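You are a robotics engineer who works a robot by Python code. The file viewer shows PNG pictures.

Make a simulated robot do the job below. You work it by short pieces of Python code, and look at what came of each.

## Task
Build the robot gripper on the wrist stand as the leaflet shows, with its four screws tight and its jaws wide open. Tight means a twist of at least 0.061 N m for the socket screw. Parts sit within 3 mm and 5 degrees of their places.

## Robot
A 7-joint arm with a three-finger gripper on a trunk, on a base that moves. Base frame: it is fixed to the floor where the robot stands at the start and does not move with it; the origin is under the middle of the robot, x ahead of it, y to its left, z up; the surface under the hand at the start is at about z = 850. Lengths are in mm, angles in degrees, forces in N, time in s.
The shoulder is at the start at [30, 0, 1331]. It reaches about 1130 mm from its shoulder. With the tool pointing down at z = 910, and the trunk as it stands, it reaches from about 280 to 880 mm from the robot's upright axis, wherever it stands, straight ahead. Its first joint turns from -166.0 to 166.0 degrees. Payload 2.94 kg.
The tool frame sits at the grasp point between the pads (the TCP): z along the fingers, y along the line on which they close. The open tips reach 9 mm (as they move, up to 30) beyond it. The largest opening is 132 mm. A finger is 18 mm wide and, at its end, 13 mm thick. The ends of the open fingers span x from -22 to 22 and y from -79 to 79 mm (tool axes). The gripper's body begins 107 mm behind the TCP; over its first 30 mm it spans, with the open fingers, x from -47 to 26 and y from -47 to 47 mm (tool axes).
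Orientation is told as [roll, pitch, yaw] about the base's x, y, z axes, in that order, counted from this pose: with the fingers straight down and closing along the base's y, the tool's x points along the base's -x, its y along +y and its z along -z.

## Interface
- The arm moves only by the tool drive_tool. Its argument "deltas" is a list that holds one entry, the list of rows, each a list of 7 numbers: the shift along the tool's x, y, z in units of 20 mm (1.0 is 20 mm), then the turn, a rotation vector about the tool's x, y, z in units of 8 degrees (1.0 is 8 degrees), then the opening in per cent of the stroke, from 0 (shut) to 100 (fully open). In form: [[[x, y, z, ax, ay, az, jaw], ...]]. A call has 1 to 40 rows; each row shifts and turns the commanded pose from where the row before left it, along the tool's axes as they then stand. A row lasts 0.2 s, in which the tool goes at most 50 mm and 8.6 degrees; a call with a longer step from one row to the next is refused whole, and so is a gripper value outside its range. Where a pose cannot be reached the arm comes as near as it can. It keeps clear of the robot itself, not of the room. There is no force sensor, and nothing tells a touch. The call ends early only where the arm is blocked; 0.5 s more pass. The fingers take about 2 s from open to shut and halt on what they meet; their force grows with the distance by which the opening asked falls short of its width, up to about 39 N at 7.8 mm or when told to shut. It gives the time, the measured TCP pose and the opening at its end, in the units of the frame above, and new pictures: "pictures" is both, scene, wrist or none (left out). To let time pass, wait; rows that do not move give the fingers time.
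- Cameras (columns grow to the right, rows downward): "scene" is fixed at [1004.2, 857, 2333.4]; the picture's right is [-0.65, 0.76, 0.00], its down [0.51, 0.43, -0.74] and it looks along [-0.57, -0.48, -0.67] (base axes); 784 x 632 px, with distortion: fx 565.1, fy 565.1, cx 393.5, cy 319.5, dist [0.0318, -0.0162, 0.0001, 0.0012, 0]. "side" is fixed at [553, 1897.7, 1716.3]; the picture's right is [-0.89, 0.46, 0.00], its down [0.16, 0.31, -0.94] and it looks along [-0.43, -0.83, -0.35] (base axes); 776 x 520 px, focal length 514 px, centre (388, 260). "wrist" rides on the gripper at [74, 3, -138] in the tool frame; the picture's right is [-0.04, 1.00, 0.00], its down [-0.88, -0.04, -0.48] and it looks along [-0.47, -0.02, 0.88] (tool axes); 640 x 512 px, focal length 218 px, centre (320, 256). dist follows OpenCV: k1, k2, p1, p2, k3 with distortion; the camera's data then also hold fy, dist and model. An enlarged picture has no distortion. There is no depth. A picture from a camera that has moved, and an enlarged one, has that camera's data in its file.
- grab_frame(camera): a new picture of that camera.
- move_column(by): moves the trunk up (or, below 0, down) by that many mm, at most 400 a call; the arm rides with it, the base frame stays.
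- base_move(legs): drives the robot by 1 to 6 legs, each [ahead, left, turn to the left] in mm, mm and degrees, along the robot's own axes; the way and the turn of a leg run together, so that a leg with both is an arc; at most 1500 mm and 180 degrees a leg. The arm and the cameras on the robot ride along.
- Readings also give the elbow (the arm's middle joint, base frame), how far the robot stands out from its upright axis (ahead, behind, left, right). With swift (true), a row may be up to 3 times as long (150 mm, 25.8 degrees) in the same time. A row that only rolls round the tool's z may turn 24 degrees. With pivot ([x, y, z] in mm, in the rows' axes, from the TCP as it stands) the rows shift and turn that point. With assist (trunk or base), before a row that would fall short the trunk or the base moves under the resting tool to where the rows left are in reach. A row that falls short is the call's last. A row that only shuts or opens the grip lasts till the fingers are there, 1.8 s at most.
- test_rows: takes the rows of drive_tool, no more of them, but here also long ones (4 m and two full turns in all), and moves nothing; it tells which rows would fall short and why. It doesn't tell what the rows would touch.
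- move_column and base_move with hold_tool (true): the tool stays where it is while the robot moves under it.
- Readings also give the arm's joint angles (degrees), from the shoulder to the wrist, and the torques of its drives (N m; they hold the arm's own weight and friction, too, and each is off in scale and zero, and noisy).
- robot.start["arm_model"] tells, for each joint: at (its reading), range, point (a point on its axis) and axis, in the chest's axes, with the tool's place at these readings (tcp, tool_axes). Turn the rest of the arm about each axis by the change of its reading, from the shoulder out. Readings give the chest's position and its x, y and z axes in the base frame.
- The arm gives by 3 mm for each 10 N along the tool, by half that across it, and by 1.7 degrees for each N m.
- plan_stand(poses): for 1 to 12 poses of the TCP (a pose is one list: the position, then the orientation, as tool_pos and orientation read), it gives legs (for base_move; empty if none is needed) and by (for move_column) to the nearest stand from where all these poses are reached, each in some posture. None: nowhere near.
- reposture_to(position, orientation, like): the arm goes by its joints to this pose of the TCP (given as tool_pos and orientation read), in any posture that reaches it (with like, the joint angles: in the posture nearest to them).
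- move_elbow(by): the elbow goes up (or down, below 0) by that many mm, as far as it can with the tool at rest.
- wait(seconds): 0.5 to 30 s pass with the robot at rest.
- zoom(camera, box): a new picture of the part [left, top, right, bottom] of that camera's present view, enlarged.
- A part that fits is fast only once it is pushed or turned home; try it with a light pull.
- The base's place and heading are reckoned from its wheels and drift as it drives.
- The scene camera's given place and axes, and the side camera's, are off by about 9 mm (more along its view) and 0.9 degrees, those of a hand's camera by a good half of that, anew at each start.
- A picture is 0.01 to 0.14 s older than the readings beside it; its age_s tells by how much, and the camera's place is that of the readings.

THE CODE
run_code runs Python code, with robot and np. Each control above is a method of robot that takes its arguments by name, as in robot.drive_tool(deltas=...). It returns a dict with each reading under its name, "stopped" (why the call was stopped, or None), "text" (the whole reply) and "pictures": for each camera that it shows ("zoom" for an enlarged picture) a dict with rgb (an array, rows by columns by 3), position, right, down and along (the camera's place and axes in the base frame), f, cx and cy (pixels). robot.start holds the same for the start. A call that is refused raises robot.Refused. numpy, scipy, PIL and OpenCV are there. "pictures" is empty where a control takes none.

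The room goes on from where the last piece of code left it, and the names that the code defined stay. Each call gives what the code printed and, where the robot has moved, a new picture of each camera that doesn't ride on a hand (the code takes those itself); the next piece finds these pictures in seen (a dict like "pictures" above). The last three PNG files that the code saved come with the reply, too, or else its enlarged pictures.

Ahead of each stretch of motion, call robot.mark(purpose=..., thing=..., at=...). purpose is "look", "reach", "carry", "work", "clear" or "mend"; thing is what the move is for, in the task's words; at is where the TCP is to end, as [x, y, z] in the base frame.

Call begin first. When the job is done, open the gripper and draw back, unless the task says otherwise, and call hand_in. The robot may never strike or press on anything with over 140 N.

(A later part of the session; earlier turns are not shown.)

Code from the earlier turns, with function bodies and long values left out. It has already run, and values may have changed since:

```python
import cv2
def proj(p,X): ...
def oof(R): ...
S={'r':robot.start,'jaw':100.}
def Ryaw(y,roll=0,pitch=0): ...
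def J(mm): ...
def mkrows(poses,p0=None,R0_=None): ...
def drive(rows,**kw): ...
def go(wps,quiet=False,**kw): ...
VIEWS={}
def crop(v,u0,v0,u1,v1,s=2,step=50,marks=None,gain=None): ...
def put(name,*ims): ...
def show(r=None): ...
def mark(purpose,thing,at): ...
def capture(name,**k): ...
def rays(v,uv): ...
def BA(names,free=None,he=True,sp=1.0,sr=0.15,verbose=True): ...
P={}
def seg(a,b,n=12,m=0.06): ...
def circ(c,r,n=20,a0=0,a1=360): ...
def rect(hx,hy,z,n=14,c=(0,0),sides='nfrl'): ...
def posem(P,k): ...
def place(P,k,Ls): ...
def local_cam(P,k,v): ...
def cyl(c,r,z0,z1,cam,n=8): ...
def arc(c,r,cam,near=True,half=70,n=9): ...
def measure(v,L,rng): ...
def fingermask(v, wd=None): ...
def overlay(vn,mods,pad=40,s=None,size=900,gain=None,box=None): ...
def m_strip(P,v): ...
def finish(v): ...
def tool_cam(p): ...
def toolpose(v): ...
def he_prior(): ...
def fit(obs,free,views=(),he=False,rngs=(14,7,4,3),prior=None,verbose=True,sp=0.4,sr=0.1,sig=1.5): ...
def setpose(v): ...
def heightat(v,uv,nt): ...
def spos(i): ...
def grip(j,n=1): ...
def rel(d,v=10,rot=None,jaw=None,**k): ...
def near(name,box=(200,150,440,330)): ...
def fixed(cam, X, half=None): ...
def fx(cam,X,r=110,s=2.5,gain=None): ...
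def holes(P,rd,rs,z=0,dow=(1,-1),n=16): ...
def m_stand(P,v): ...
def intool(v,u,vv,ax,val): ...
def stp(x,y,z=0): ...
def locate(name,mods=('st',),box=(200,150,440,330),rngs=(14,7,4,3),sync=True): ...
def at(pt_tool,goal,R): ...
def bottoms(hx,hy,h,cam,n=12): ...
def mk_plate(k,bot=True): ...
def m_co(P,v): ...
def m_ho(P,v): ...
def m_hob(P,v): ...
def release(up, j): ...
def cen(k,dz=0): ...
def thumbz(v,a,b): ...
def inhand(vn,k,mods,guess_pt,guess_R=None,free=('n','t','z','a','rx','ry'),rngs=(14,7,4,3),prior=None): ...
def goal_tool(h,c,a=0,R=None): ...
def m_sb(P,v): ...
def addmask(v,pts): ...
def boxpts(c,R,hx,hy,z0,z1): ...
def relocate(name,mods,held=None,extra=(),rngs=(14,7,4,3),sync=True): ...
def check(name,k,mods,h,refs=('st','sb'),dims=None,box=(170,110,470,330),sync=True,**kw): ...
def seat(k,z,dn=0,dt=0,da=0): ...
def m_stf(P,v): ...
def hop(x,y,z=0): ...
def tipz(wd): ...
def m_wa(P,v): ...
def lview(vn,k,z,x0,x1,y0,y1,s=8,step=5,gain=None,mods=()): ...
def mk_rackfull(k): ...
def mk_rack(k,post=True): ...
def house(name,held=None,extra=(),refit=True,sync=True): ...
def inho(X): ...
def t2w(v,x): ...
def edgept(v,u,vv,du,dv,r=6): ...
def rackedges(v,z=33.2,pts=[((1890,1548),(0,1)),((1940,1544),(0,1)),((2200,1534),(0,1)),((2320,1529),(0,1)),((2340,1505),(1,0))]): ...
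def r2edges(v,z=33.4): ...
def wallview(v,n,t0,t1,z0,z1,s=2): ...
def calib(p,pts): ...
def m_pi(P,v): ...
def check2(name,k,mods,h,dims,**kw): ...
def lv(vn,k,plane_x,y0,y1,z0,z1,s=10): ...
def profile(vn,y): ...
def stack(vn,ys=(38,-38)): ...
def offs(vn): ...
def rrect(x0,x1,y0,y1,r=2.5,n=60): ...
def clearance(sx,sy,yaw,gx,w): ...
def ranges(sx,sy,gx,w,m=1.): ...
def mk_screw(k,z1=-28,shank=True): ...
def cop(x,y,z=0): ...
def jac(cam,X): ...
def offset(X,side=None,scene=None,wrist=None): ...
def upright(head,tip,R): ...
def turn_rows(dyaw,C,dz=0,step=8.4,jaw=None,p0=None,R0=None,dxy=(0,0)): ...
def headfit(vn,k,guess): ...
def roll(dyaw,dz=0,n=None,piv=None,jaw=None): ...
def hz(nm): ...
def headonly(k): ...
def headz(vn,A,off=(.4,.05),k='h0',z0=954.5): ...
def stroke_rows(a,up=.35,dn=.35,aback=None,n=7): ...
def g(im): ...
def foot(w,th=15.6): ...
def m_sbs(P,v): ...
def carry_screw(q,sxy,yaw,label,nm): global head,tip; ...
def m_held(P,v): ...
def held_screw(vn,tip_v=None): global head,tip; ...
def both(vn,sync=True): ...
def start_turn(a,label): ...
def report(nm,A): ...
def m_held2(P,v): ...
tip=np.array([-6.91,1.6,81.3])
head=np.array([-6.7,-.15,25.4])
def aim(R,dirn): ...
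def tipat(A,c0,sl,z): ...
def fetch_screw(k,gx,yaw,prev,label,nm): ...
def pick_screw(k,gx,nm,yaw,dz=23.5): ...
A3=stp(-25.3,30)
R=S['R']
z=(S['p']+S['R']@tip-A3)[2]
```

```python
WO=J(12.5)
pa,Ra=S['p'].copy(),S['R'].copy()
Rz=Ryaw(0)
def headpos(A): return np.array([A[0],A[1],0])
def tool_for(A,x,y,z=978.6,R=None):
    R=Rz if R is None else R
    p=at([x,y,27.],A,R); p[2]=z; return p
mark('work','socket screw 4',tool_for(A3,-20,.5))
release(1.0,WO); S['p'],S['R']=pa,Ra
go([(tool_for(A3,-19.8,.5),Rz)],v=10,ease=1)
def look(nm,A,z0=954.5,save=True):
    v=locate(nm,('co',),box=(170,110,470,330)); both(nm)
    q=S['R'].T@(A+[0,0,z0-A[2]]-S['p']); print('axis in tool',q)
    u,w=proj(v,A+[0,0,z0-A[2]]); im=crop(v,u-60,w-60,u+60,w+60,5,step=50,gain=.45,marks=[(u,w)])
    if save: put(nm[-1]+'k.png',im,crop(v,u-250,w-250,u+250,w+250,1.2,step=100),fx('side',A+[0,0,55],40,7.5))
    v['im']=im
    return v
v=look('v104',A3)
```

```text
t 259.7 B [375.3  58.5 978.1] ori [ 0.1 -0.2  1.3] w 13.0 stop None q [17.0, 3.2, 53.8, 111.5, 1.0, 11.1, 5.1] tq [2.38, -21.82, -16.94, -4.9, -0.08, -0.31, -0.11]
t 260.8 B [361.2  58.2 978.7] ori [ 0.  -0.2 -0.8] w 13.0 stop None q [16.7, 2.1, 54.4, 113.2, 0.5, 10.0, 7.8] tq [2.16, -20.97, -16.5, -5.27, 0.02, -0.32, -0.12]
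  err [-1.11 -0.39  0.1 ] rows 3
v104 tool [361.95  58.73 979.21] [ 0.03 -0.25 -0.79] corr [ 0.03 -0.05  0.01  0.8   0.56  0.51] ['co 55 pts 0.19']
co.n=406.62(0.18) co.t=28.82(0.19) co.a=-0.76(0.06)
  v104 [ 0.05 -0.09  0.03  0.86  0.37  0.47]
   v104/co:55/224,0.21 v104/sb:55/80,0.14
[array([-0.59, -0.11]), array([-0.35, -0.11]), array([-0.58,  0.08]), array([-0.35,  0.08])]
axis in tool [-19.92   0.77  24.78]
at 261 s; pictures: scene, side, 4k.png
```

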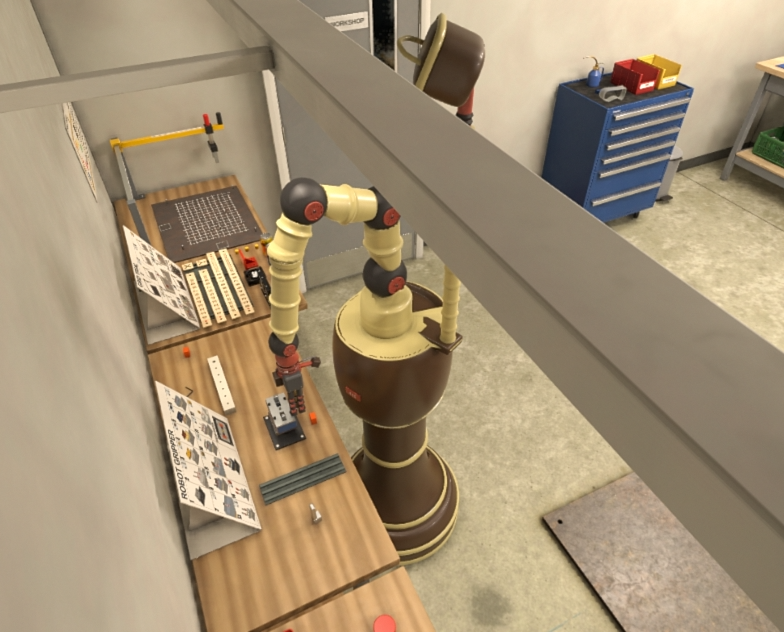

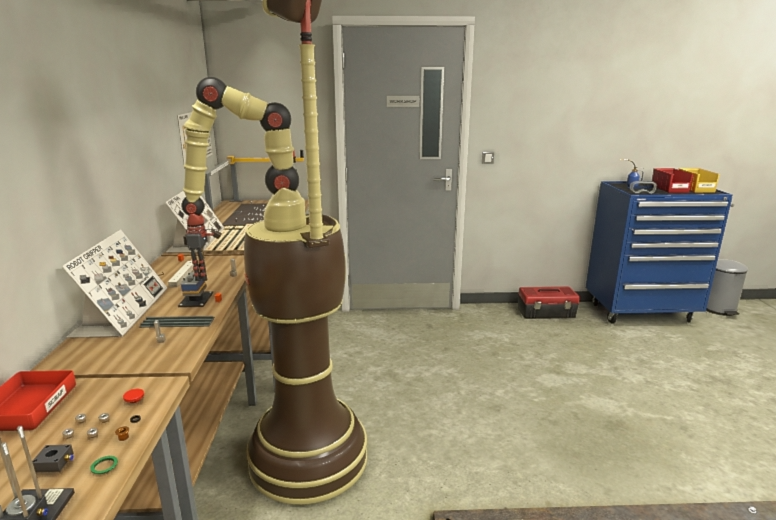

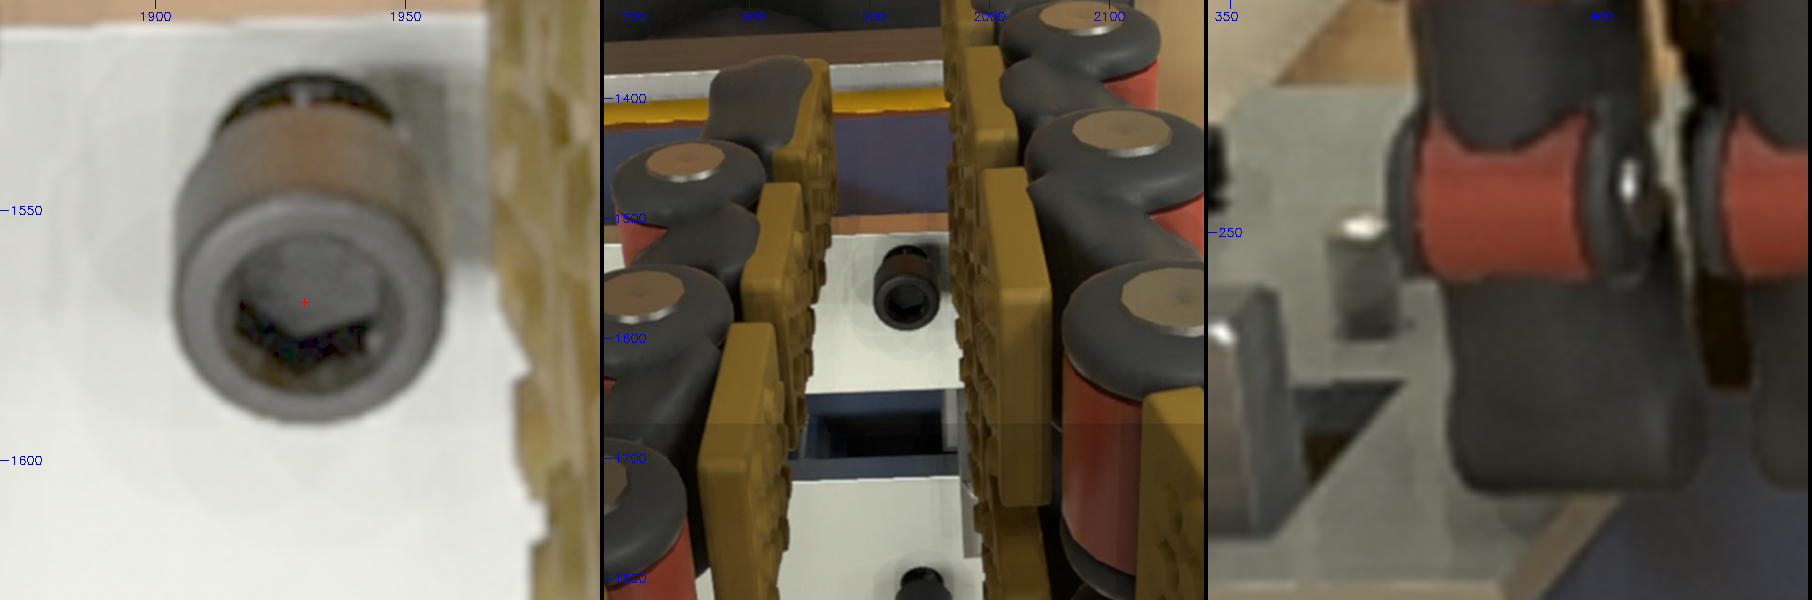

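```python
def row(x=0,y=0,z=0,j=None): return [x/20,y/20,z/20,0,0,0,S['jaw'] if j is None else j]
drive([row(0,-2.7,.5),row(-4.5),row(-4.5),row(-4.5)]); show()
v=look('v105',A3)
```

```text
t 261.8 B [375.1  55.8 977.6] ori [ 0.2 -0.1 -0.6] w 13.2 stop None q [17.5, 3.4, 53.8, 111.4, 1.1, 11.1, 6.4] tq [3.9, -21.84, -17.04, -5.55, -0.12, -0.48, -0.07]
v105 tool [374.17  56.69 977.94] [ 0.14 -0.13 -0.61] corr [-0.06 -0.03 -0.01 -0.9   0.9   0.34] ['co 62 pts 0.15']
co.n=406.58(0.17) co.t=28.84(0.17) co.a=-0.76(0.06)
  v105 [-0.09 -0.07 -0.01 -0.95  0.95  0.29]
   v105/co:62/224,0.17 v105/sb:65/80,0.15
[array([-0.63, -0.09]), array([-0.4 , -0.09]), array([-0.62,  0.1 ]), array([-0.39,  0.1 ])]
axis in tool [-7.85  2.37 23.42]
at 262 s; pictures: scene, side, 5k.png
```

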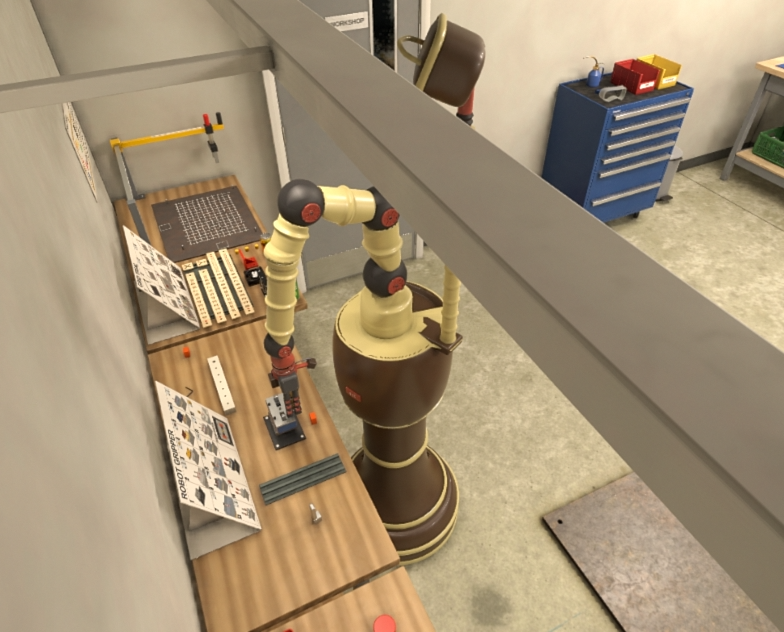

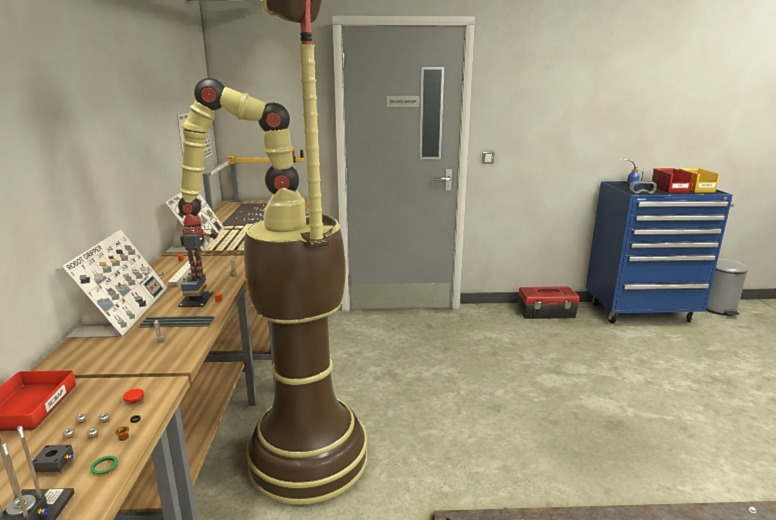

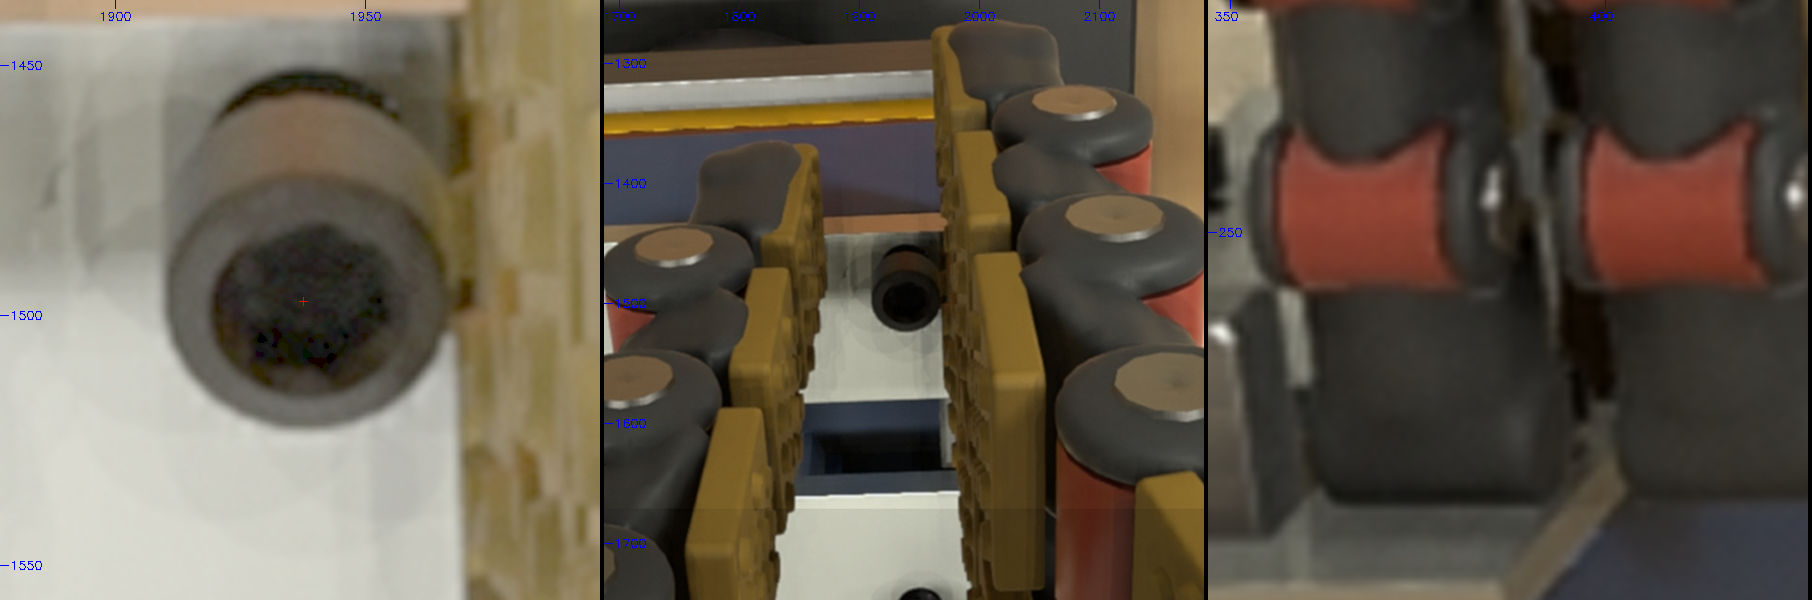

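```python
def hexim(v,A,z,imgs=None,res=40,r=4.6):
    g=np.arange(-r,r,1/res); X,Y=np.meshgrid(g,g)
    pts=np.stack([A[0]-Y,A[1]-X,np.full_like(X,z)],-1).reshape(-1,3)   # n up, t left: seen from above
    q=proj(v,pts).reshape(len(g),len(g),2).astype(np.float32)
    src=v['rgb'].astype(np.float32) if imgs is None else imgs
    return cv2.remap(src,q[...,0],q[...,1],cv2.INTER_CUBIC)
def avgcap(v,n=6):
    acc=None
    for i in range(n):
        w=capture('tmp',box=(270,200,376,285)); a=w['rgb'].astype(np.float32); acc=a if acc is None else acc+a
    return acc/n
def stretch(im):
    g=im.mean(2); h=g.shape[0]; c=g[int(h*.18):int(h*.82),int(h*.18):int(h*.82)]
    lo,hi=np.percentile(c,1),np.percentile(c,97); o=np.clip((g-lo)/(hi-lo+1e-6),0,1)**.7
    return np.repeat((o*255).astype(np.uint8)[...,None],3,2)
a5=avgcap(VIEWS['v105'])
put('a.png',stretch(hexim(VIEWS['v103'],A3,954.4)),stretch(hexim(VIEWS['v104'],A3,954.4)),stretch(hexim(VIEWS['v105'],A3,954.3,a5)))
```

```text
at 262 s; pictures: a.png
```

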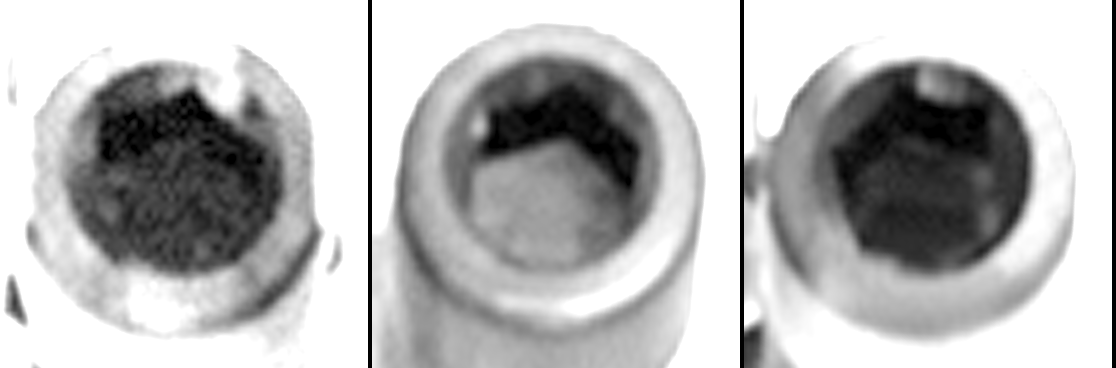

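```python
def cycle(L,e=3.0,dy=0,dz=0,dL=0):
    # pad leaves the head, goes back, presses, rolls (pad on the head's left side moves toward the wall)
    return [row(0,e,dz),row(L+dL),row(0,-e-dy),row(-L/2),row(-L/2)]
def headtop(vn,A,z0,k='h0'):
    v=VIEWS[vn]; v['mask']*=0; v['gmin']=3
    P.update({k+'.n':A[0],k+'.t':A[1],k+'.z':z0,k+'.a':0,k+'.rx':0,k+'.ry':0})
    fit([(vn,k)],[k+'.n',k+'.t'],sig=.7,rngs=(10,4,3),verbose=False)
    c=cen(k); d=c-v['position']; u=d[:2]/np.linalg.norm(d[:2]); s=np.linalg.norm(d[:2])/-d[2]
    e=c[:2]-A[:2]; z=z0+(e@u)/s
    print(vn,'head top over cover %.2f'%(z-946.65),'side',round(float(e@[-u[1],u[0]]),2)); return z
drive(cycle(14.6,3.0,.3,-.5,-.3)+cycle(14.6,3.2)*3); show()
v=look('v106',A3,953.5)
for vn in ('v104','v105'): headtop(vn,A3,954.4)
headtop('v106',A3,953.2)
```

```text
t 266.2 B [375.6  56.4 977.8] ori [ 0.3  0.  -0.6] w 13.2 stop None q [17.5, 3.4, 53.6, 111.5, 1.3, 11.3, 6.1] tq [4.09, -21.55, -17.29, -5.99, -0.11, -0.59, -0.15]
v106 tool [374.85  56.7  978.45] [ 0.18  0.01 -0.61] corr [-0.12  0.01 -0.01 -0.74  0.35  0.65] ['co 61 pts 0.21']
co.n=406.65(0.17) co.t=28.90(0.17) co.a=-0.74(0.06)
  v106 [-0.17 -0.02 -0.01 -0.66  0.44  0.57]
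   v106/co:61/224,0.22 v106/sb:64/80,0.15
[array([-0.54, -0.02]), array([-0.33, -0.02]), array([-0.54,  0.16]), array([-0.32,  0.16])]
axis in tool [-7.11  2.29 24.88]
v104 head top over cover 8.54 side 0.11
v105 head top over cover 8.37 side 0.12
v106 head top over cover 7.95 side 0.16
at 266 s; pictures: scene, side, 6k.png
```

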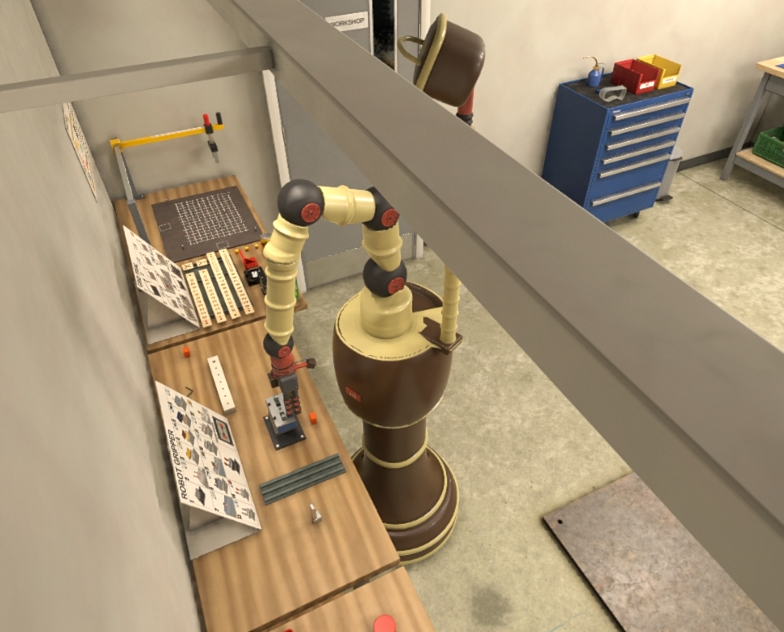

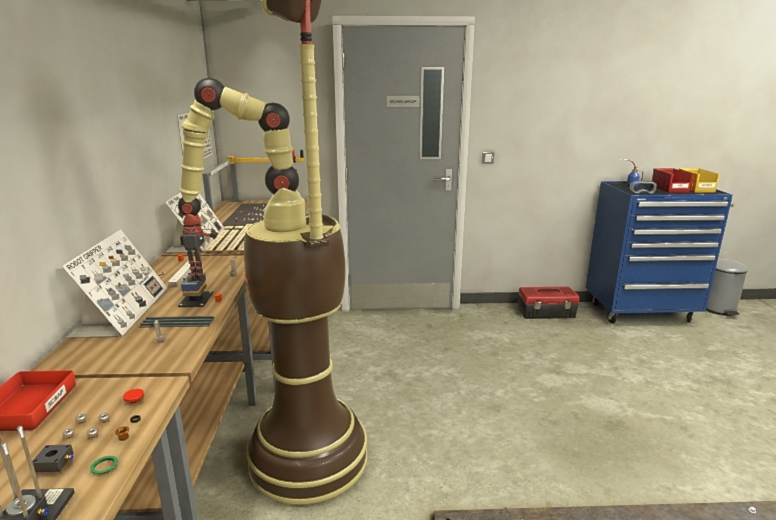

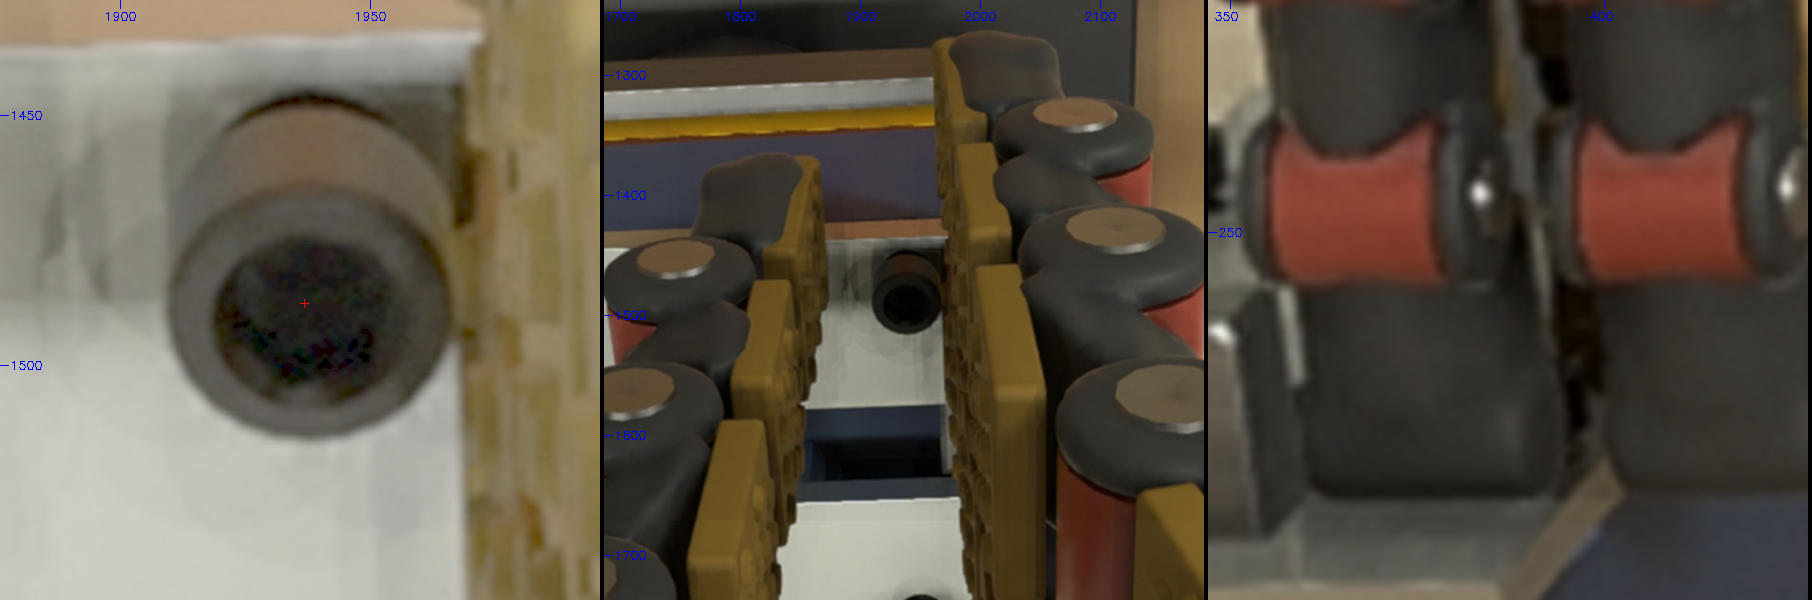

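```python
def snap(nm,A,z):
    v=locate(nm,('co',),box=(170,110,470,330)); 
    with contextlib.redirect_stdout(io.StringIO()): both(nm)
    q=S['R'].T@(A+[0,0,z-A[2]]-S['p']); print('axis in tool',q)
    zz=headtop(nm,A,z); a=avgcap(v,5); return stretch(hexim(v,A,zz-.3,a))
import contextlib,io
i0=stretch(hexim(VIEWS['v106'],A3,954.3,avgcap(VIEWS['v106'])))
drive([row(0,3.4),row(7.3),row(7.3)]); show()
i1=snap('v107',A3,954.4)
drive([row(0,-4.7),row(-4.87),row(-4.87),row(-4.86)]); show()
i2=snap('v108',A3,954.2)
put('a.png',i0,i1,i2)
```

```text
t 267.2 B [361.4  58.3 977.6] ori [ 0.1 -0.3 -0.8] w 12.9 stop None q [16.6, 2.2, 54.3, 113.3, 0.5, 9.8, 7.9] tq [3.14, -21.37, -16.55, -4.57, 0.1, -0.32, -0.17]
v107 tool [362.04  59.14 978.76] [ 0.02 -0.29 -0.75] corr [-0.08  0.01  0.05  0.61  0.84  1.16] ['co 50 pts 0.16']
axis in tool [-19.85   0.15  24.45]
v107 head top over cover 7.92 side 0.2
t 268.5 B [374.2  56.  978. ] ori [ 0.3  0.  -0.5] w 14.1 stop None q [17.9, 3.3, 53.6, 111.7, 2.1, 11.2, 4.8] tq [5.23, -21.46, -17.17, -6.77, -0.25, -0.87, -0.09]
v108 tool [374.07  56.17 978.89] [ 0.24  0.01 -0.51] corr [-0.06  0.01 -0.01 -0.15  0.21  0.89] ['co 60 pts 0.17']
axis in tool [-8.01  2.84 24.67]
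v108 head top over cover 7.79 side 0.22
at 269 s; pictures: scene, side, a.png
```

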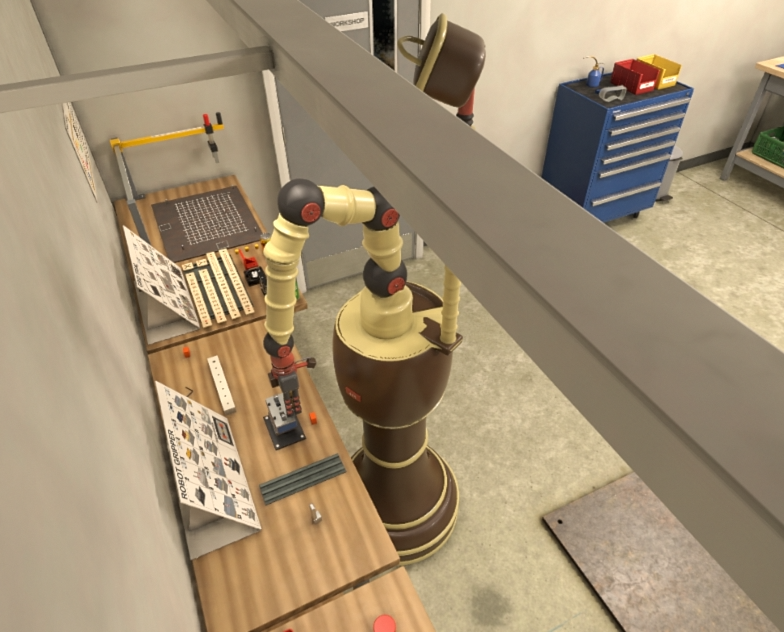

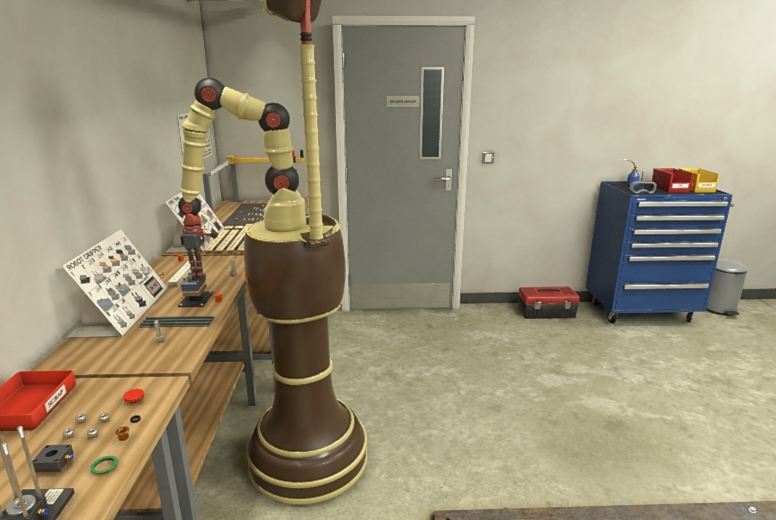

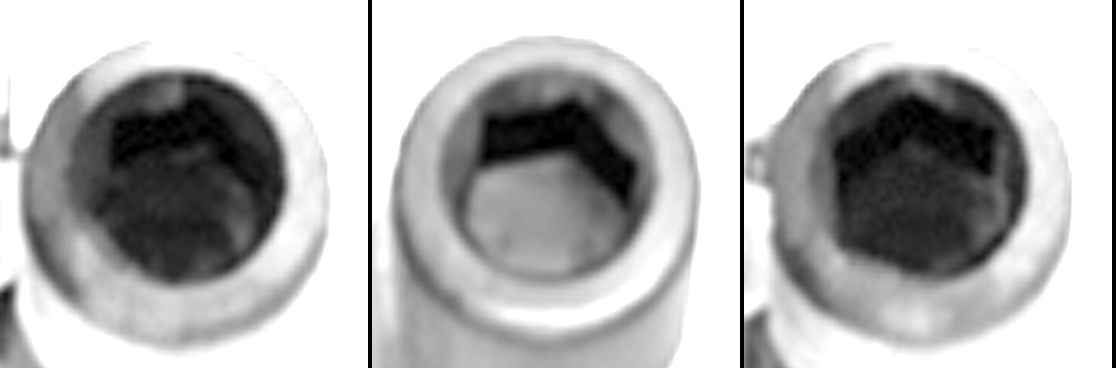

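```python
def outback(e=4.7,L=14.6): return [row(0,e),row(L/2),row(L/2)]
def inpass(e=4.7,L=14.6,n=3): return [row(0,-e)]+[row(-L/n)]*n
drive(outback()); i0=snap('v109',A3,954.2)
drive(inpass()+outback()); show(); i1=snap('v110',A3,953.9)
put('a.png',i0,i1)
```

```text
v109 tool [361.48  59.42 979.1 ] [ 0.02 -0.27 -0.75] corr [ 0.02 -0.07 -0.05  0.92 -0.57 -0.5 ] ['co 50 pts 0.20']
axis in tool [-20.45  -0.02  24.92]
v109 head top over cover 7.78 side 0.17
t 271.3 B [360.2  58.7 978.1] ori [ 0.1 -0.2 -0.7] w 12.9 stop None q [16.7, 2.3, 54.2, 113.3, 0.5, 9.8, 7.8] tq [2.91, -21.51, -16.6, -4.74, 0.09, -0.29, -0.16]
v110 tool [362.    59.08 979.01] [ 0.09 -0.26 -0.73] corr [-0.02 -0.06 -0.03  1.76  0.33  0.91] ['co 52 pts 0.21']
axis in tool [-19.91   0.31  25.14]
v110 head top over cover 7.78 side 0.08
at 271 s; pictures: scene, side, a.png
```

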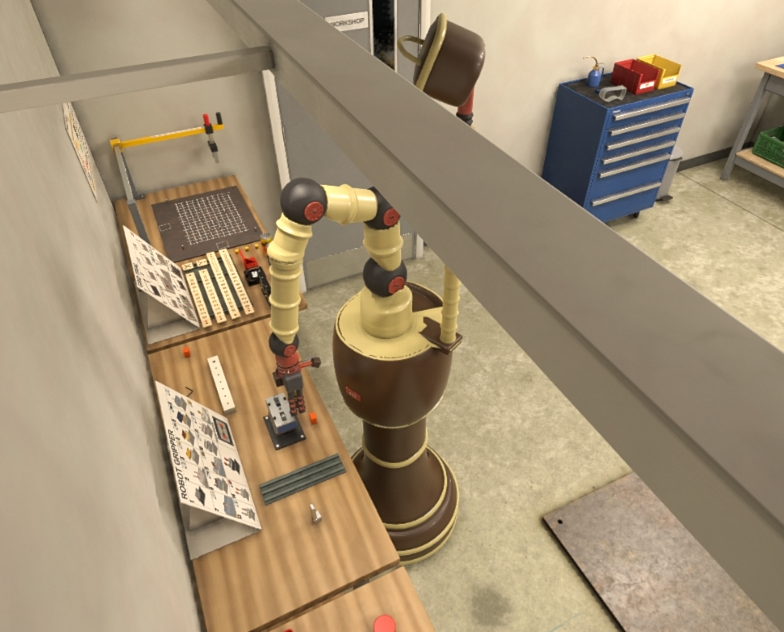

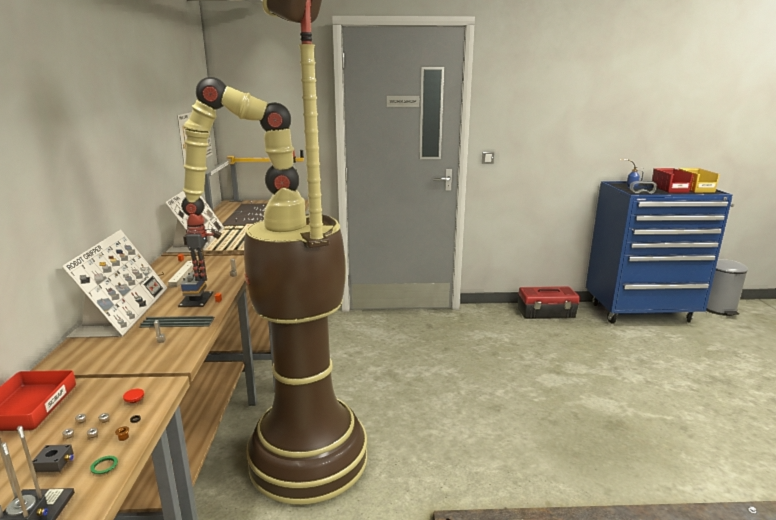

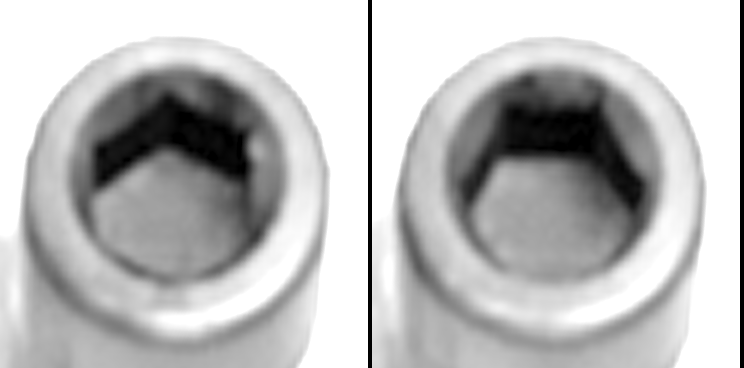

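```python
WO=J(11.8); WC=J(3.0); ZT=978.5
def pose_on(A,gx,yaw,z=None,gy=-.1):
    R=Ryaw(yaw); p=at([gx,gy,27.],A,R); p[2]=ZT if z is None else z; return p,R
def strokes(A,gx,yhi,ylo,n,first=None,wc=None,m=4):
    """n times: swing back open, grip, turn clockwise, let go"""
    wc=WC if wc is None else wc
    p0,Ra=S['p'].copy(),S['R'].copy(); o=oof(Ra); q=Ra.T@(np.array([A[0],A[1],p0[2]-27])-p0); ps=[]
    for s in range(n):
        if s==0:
            mm=max(1,int(np.ceil(abs(yhi-o[2])/24.5))) if first is None else first
            for i in range(1,mm+1):
                f=i/mm; R=Ryaw(o[2]+(yhi-o[2])*f,o[0]*(1-f),o[1]*(1-f)); g=min(1,f*1.5)
                p=at([q[0]+(gx-q[0])*g,q[1]+(-.1-q[1])*g,27.],A,R); p[2]=p0[2]+(ZT-p0[2])*f; ps.append((p,R,WO))
        else:
            for i in range(1,m+1): ps.append((*pose_on(A,gx,ylo+(yhi-ylo)*i/m),WO))
        ps.append((ps[-1][0],ps[-1][1],wc))
        for i in range(1,m+1): ps.append((*pose_on(A,gx,yhi+(ylo-yhi)*i/m),wc))
        ps.append((ps[-1][0],ps[-1][1],WO))
    rows=mkrows(ps)
    rows=[[0.]*6+[r[6]] if max(abs(x) for x in r[:6])<1e-7 else r for r in rows]
    drive(rows,swift=True); show()
mark('work','socket screw 4',pose_on(A3,-6.5,-3)[0])
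strokes(A3,-6.5,91,-3,2)
i0=snap('v111',A3,953.9)
put('a.png',i1,i0,fx('side',cop(0,0,8),60,4))
```

```text
t 277.2 B [374.1  59.6 977. ] ori [ 0.1  0.2 -3. ] w 12.1 stop None q [16.8, 3.8, 52.5, 112.2, 0.3, 11.5, 10.2] tq [2.86, -21.29, -16.67, -5.44, 0.11, -0.1, -0.17]
v111 tool [374.72  59.4  977.81] [ 0.01  0.22 -3.06] corr [-0.09  0.02 -0.06  0.62 -0.23  0.81] ['co 56 pts 0.24']
axis in tool [-7.45 -0.17 23.78]
v111 head top over cover 7.30 side 0.11
at 277 s; pictures: scene, side, a.png
```

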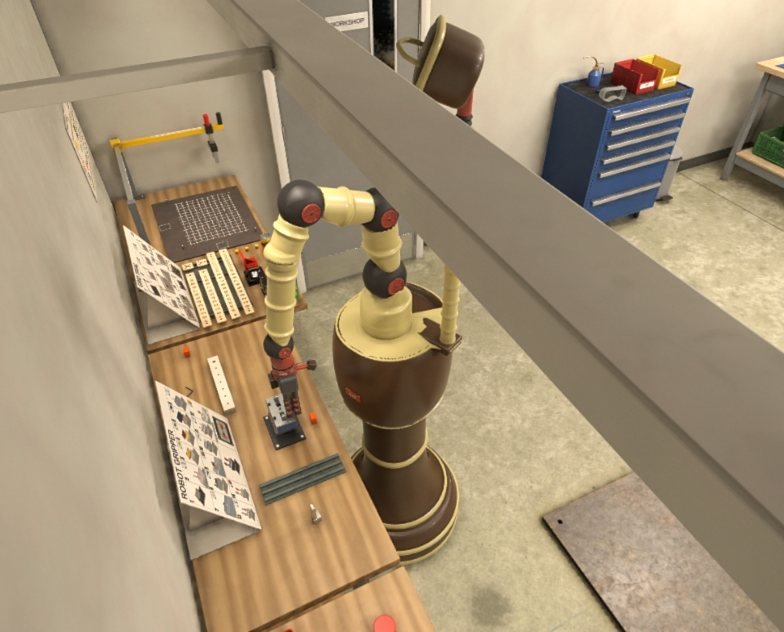

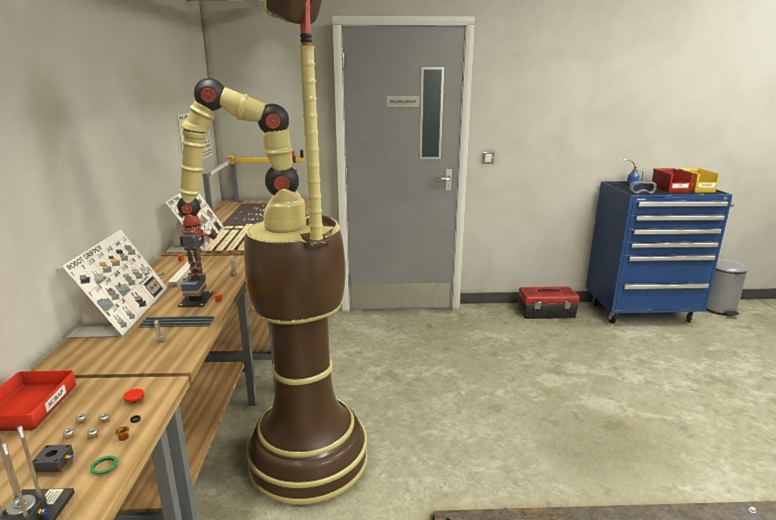

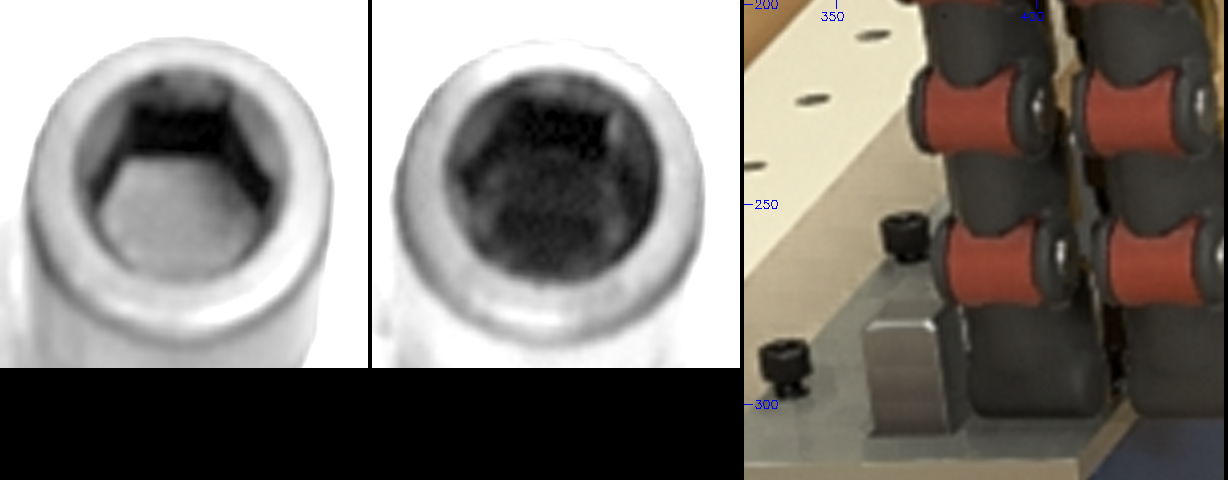

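```python
strokes(A3,-6.5,91,-3,4); i1=snap('v112',A3,953.1)
strokes(A3,-6.5,91,-3,4); i2=snap('v113',A3,952.3)
put('a.png',i0,i1,i2,fx('side',cop(0,0,8),60,4))
```

```text
t 289.2 B [376.3  59.7 978.8] ori [-0.1 -0.2 -3. ] w 12.1 stop None q [16.7, 4.0, 52.0, 112.6, -0.1, 11.2, 10.6] tq [3.23, -22.23, -16.43, -4.89, 0.12, -0.29, -0.17]
v112 tool [376.6   60.08 978.53] [-0.12 -0.14 -3.04] corr [-0.02  0.06 -0.04  0.34  0.35 -0.27] ['co 60 pts 0.28']
axis in tool [-5.47 -0.73 25.44]
v112 head top over cover 6.34 side 0.18
t 301.2 B [374.7  59.1 979. ] ori [ 0.   0.3 -2.8] w 12.1 stop None q [16.8, 5.1, 48.3, 115.0, 0.5, 11.7, 9.7] tq [2.66, -22.51, -16.61, -5.03, 0.1, -0.21, -0.17]
v113 tool [375.18  59.89 978.58] [-0.02  0.31 -2.83] corr [-0.02  0.01 -0.03  0.52  0.78 -0.42] ['co 54 pts 0.19']
axis in tool [-6.97 -0.44 26.16]
v113 head top over cover 5.74 side 0.17
at 301 s; pictures: scene, side, a.png
```

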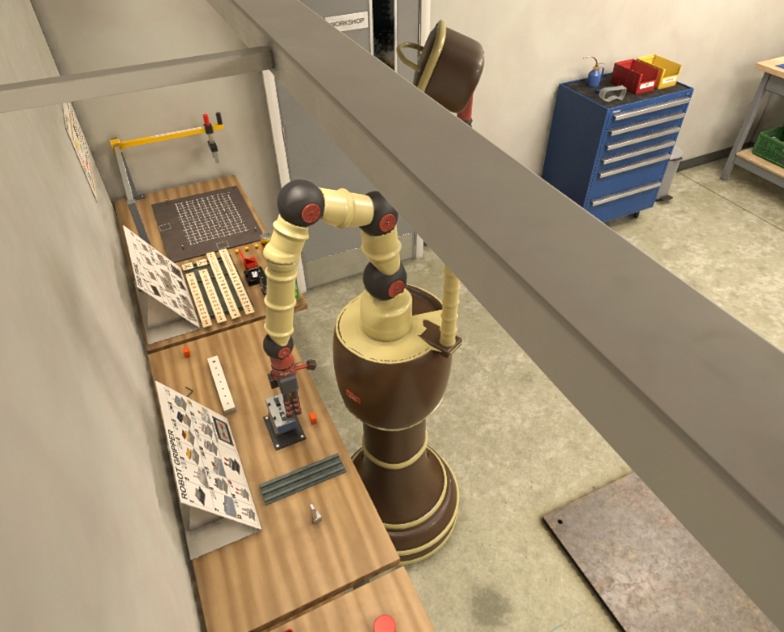

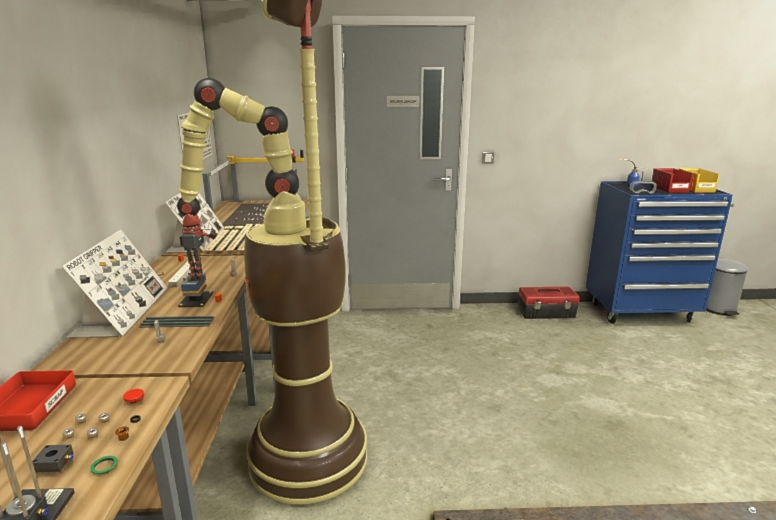

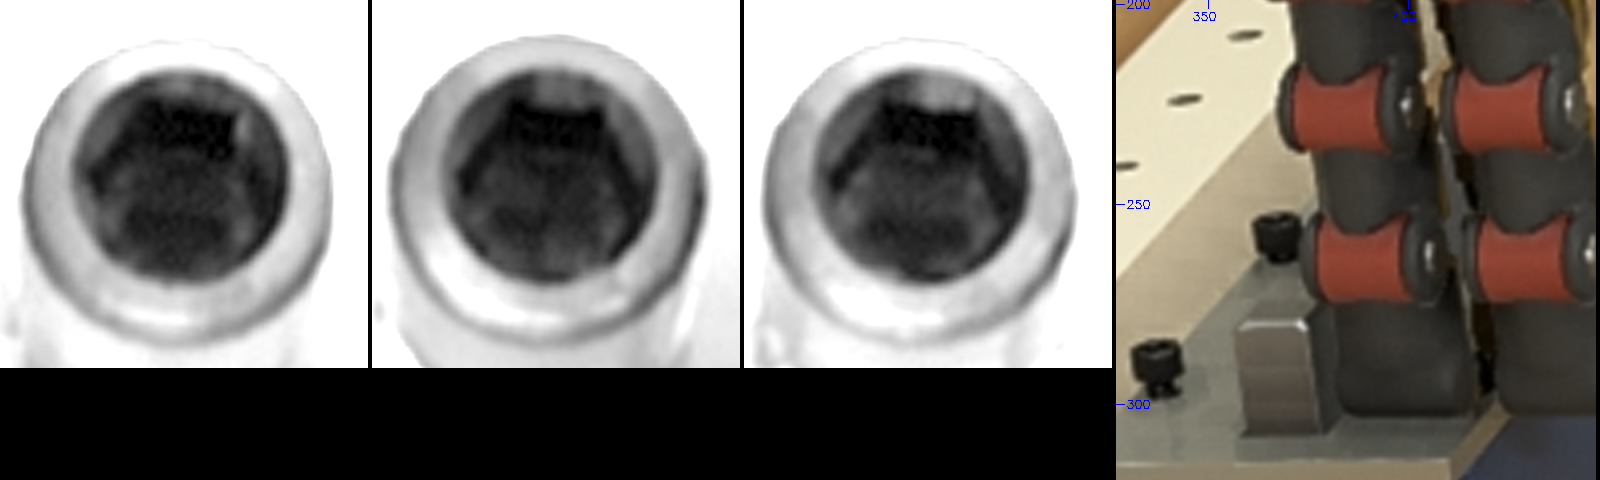

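```python
def hexang(v,c,img=None):
    """clockwise angle (mod 60) of a hex corner, from the +n direction; c = head top centre"""
    g=(v['rgb'].astype(np.float32) if img is None else img).mean(2).astype(np.float32); g=np.log(g+6)
    best=None; th=np.radians(np.arange(0,360,2.))
    def samp(X):
        q=proj(v,X).astype(np.float32); return cv2.remap(g,q[None,:,0],q[None,:,1],cv2.INTER_LINEAR)[0]
    sc=[]
    for a in np.arange(0,60,1.):
        pts=[];nr=[]
        for k in range(6):
            b=np.radians(a+30+60*k); nn=np.array([np.cos(b),-np.sin(b),0]); tt=np.array([np.sin(b),np.cos(b),0])
            for s in np.linspace(-.95,.95,7): pts.append(nn*2.04+tt*s); nr.append(nn)
        pts=np.array(pts); nr=np.array(nr); m=-9
        for dz in (-.5,-.7,-.9):
            X=c+pts+[0,0,dz]; m=max(m,np.mean(np.clip(samp(X+nr*.14)-samp(X-nr*.14),-.3,.6)))
        sc.append(m)
    sc=np.array(sc); return float(np.argmax(sc)),float(sc.max()-np.median(sc))
def headc(vn,A,z0):
    v=VIEWS[vn]; v['mask']*=0; v['gmin']=3
    P.update({'h0.n':A[0],'h0.t':A[1],'h0.z':z0,'h0.a':0,'h0.rx':0,'h0.ry':0})
    fit([(vn,'h0')],['h0.n','h0.t'],sig=.7,rngs=(10,4,3),verbose=False); return cen('h0')
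for vn,z in (('v104',955.1),('v107',954.5),('v109',954.4),('v110',954.4),('v111',953.9),('v112',953.1),('v113',952.3)):
    print(vn,hexang(VIEWS[vn],headc(vn,A3,z)))
```

```text
v104 (20.0, 0.02505485713481903)
v107 (58.0, 0.053019002079963684)
v109 (54.0, 0.0511317104101181)
v110 (27.0, 0.028704553842544556)
v111 (39.0, 0.06530159711837769)
v112 (38.0, 0.06523264944553375)
v113 (34.0, 0.06991100311279297)
at 301 s; pictures: none, as the robot has not moved
```

```python
def snap(nm,A,z,base=True):
    with contextlib.redirect_stdout(io.StringIO()):
        v=locate(nm,('co',),box=(170,110,470,330))
        if base: both(nm)
    q=S['R'].T@(A+[0,0,z-A[2]]-S['p'])
    with contextlib.redirect_stdout(io.StringIO()): zz=headtop(nm,A,z)
    c=headc(nm,A,z); a=avgcap(v,4); h=hexang(v,c,a); v['hex']=h[0]; v['zz']=zz
    print(nm,'tool z %.2f'%S['p'][2],'axis in tool',q[:2],'head over cover %.2f'%(zz-946.65),'hex',h[0],round(h[1],3))
    im=stretch(hexim(v,c,z-.6,a)); b=np.radians(h[0]); cv2.line(im,(184,184),(int(184+90*np.sin(b)),int(184-90*np.cos(b))),(255,0,0),1)
    return im
ims=[i2]; last=34
for k in range(3):
    strokes(A3,-6.5,91,-3,1); nm='v114'+'abc'[k]; ims.append(snap(nm,A3,952.1-.2*k))
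    d=(VIEWS[nm]['hex']-last)%60; last=VIEWS[nm]['hex']
    if not 22<=d<=40: break
put('a.png',*ims)
```

```text
t 304.4 B [375.   58.7 979.4] ori [ 0.1  0.1 -3. ] w 11.6 stop None q [16.9, 5.2, 48.1, 115.2, 1.0, 11.4, 9.3] tq [2.11, -21.41, -16.33, -5.5, 0.12, -0.31, -0.16]
v114a tool z 979.20 axis in tool [-6.16 -0.  ] head over cover 5.43 hex 52.0 0.03
at 304 s; pictures: scene, side, a.png
```

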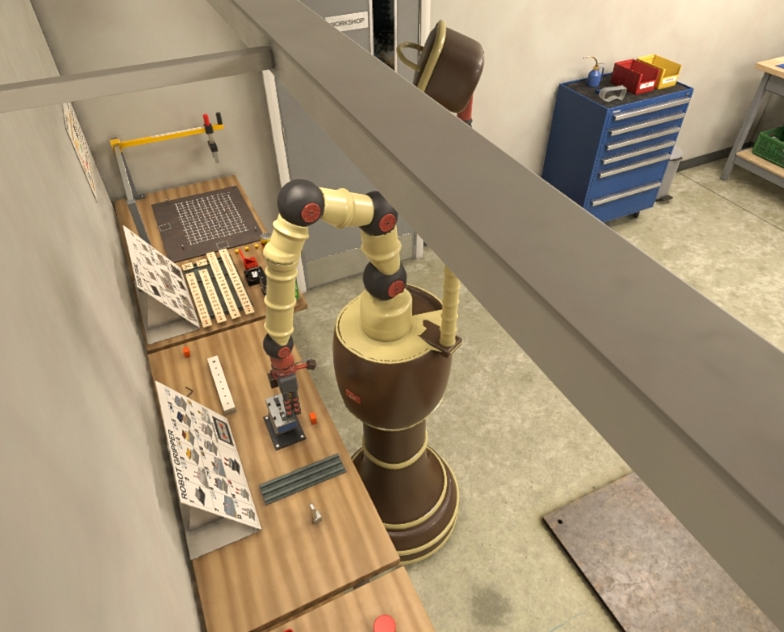

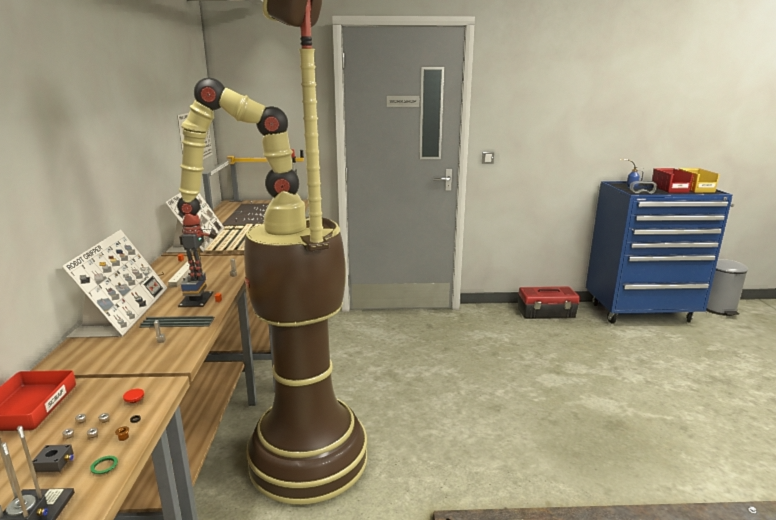

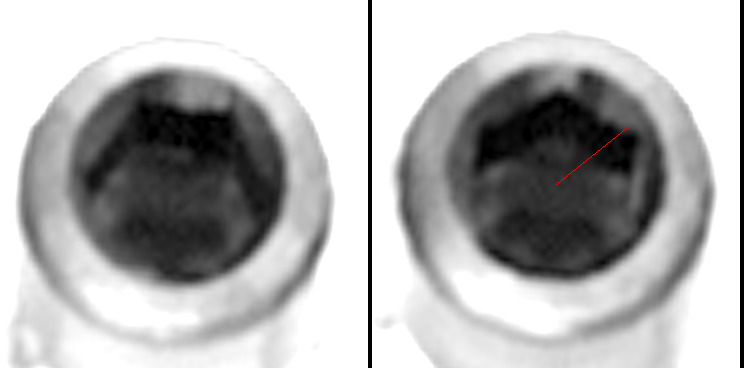

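```python
def hexang(v,c,img=None):
    g=(v['rgb'].astype(np.float32) if img is None else img).mean(2).astype(np.float32)
    res=40; gg=np.arange(-4,4,1/res); X,Y=np.meshgrid(gg,gg)
    pts=np.stack([c[0]+X,c[1]+Y,np.full_like(X,c[2]-.6)],-1).reshape(-1,3)
    q=proj(v,pts).reshape(len(gg),len(gg),2).astype(np.float32)
    im=cv2.GaussianBlur(np.log(np.maximum(cv2.remap(g,q[...,0],q[...,1],cv2.INTER_CUBIC),0)+6),(0,0),2.5)
    d=(c-v['position'])[:2]; d/=np.linalg.norm(d)
    def samp(Q): return cv2.remap(im,((Q[...,0]+4)*res).astype(np.float32),((Q[...,1]+4)*res).astype(np.float32),cv2.INTER_LINEAR)
    offs=np.array([[a,b] for a in np.arange(-.35,.36,.07) for b in np.arange(-.35,.36,.07)]); sc=[]
    for a in np.arange(0,60,1.):
        pts=[];nr=[];wt=[]
        for k in range(6):
            b=np.radians(a+30+60*k); nn=np.array([np.cos(b),-np.sin(b)]); tt=np.array([np.sin(b),np.cos(b)])
            for s in np.linspace(-1,1,9): pts.append(nn*2.04+tt*s); nr.append(nn); wt.append(max(nn@d+.35,0))
        pts=np.array(pts); nr=np.array(nr); wt=np.array(wt)/np.sum(wt); Q=pts[None]+offs[:,None]
        sc.append((np.clip(samp(Q+nr*.13)-samp(Q-nr*.13),-.3,.35)@wt).max())
    sc=np.array(sc); return float(np.argmax(sc)),float(sc.max()-sc.min())
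for vn,z in (('v104',955.1),('v107',954.5),('v109',954.4),('v110',954.4),('v111',953.9),('v112',953.1),('v113',952.3),('v114a',952.1)):
    print(vn,hexang(VIEWS[vn],headc(vn,A3,z)))
ZT=978.1
strokes(A3,-6.5,91,-3,1); ims=[ims[-1],snap('v115',A3,951.8)]
put('a.png',*ims)
```

```text
v104 (19.0, 0.0651332082369056)
v107 (24.0, 0.08629382715349582)
v109 (51.0, 0.1055307001936086)
v110 (31.0, 0.12656552251835648)
v111 (37.0, 0.1320983776497617)
v112 (34.0, 0.1355194921247153)
v113 (34.0, 0.1157913014080793)
v114a (0.0, 0.09594607070492936)
t 307.4 B [374.1  58.3 977.5] ori [ 0.1  0.  -3.3] w 11.9 stop None q [16.9, 5.5, 47.8, 115.5, 0.8, 11.1, 9.9] tq [2.88, -21.87, -16.63, -5.24, -0.03, -0.31, -0.13]
v115 tool z 978.16 axis in tool [-7.56 -0.3 ] head over cover 5.43 hex 35.0 0.109
at 307 s; pictures: scene, side, a.png
```

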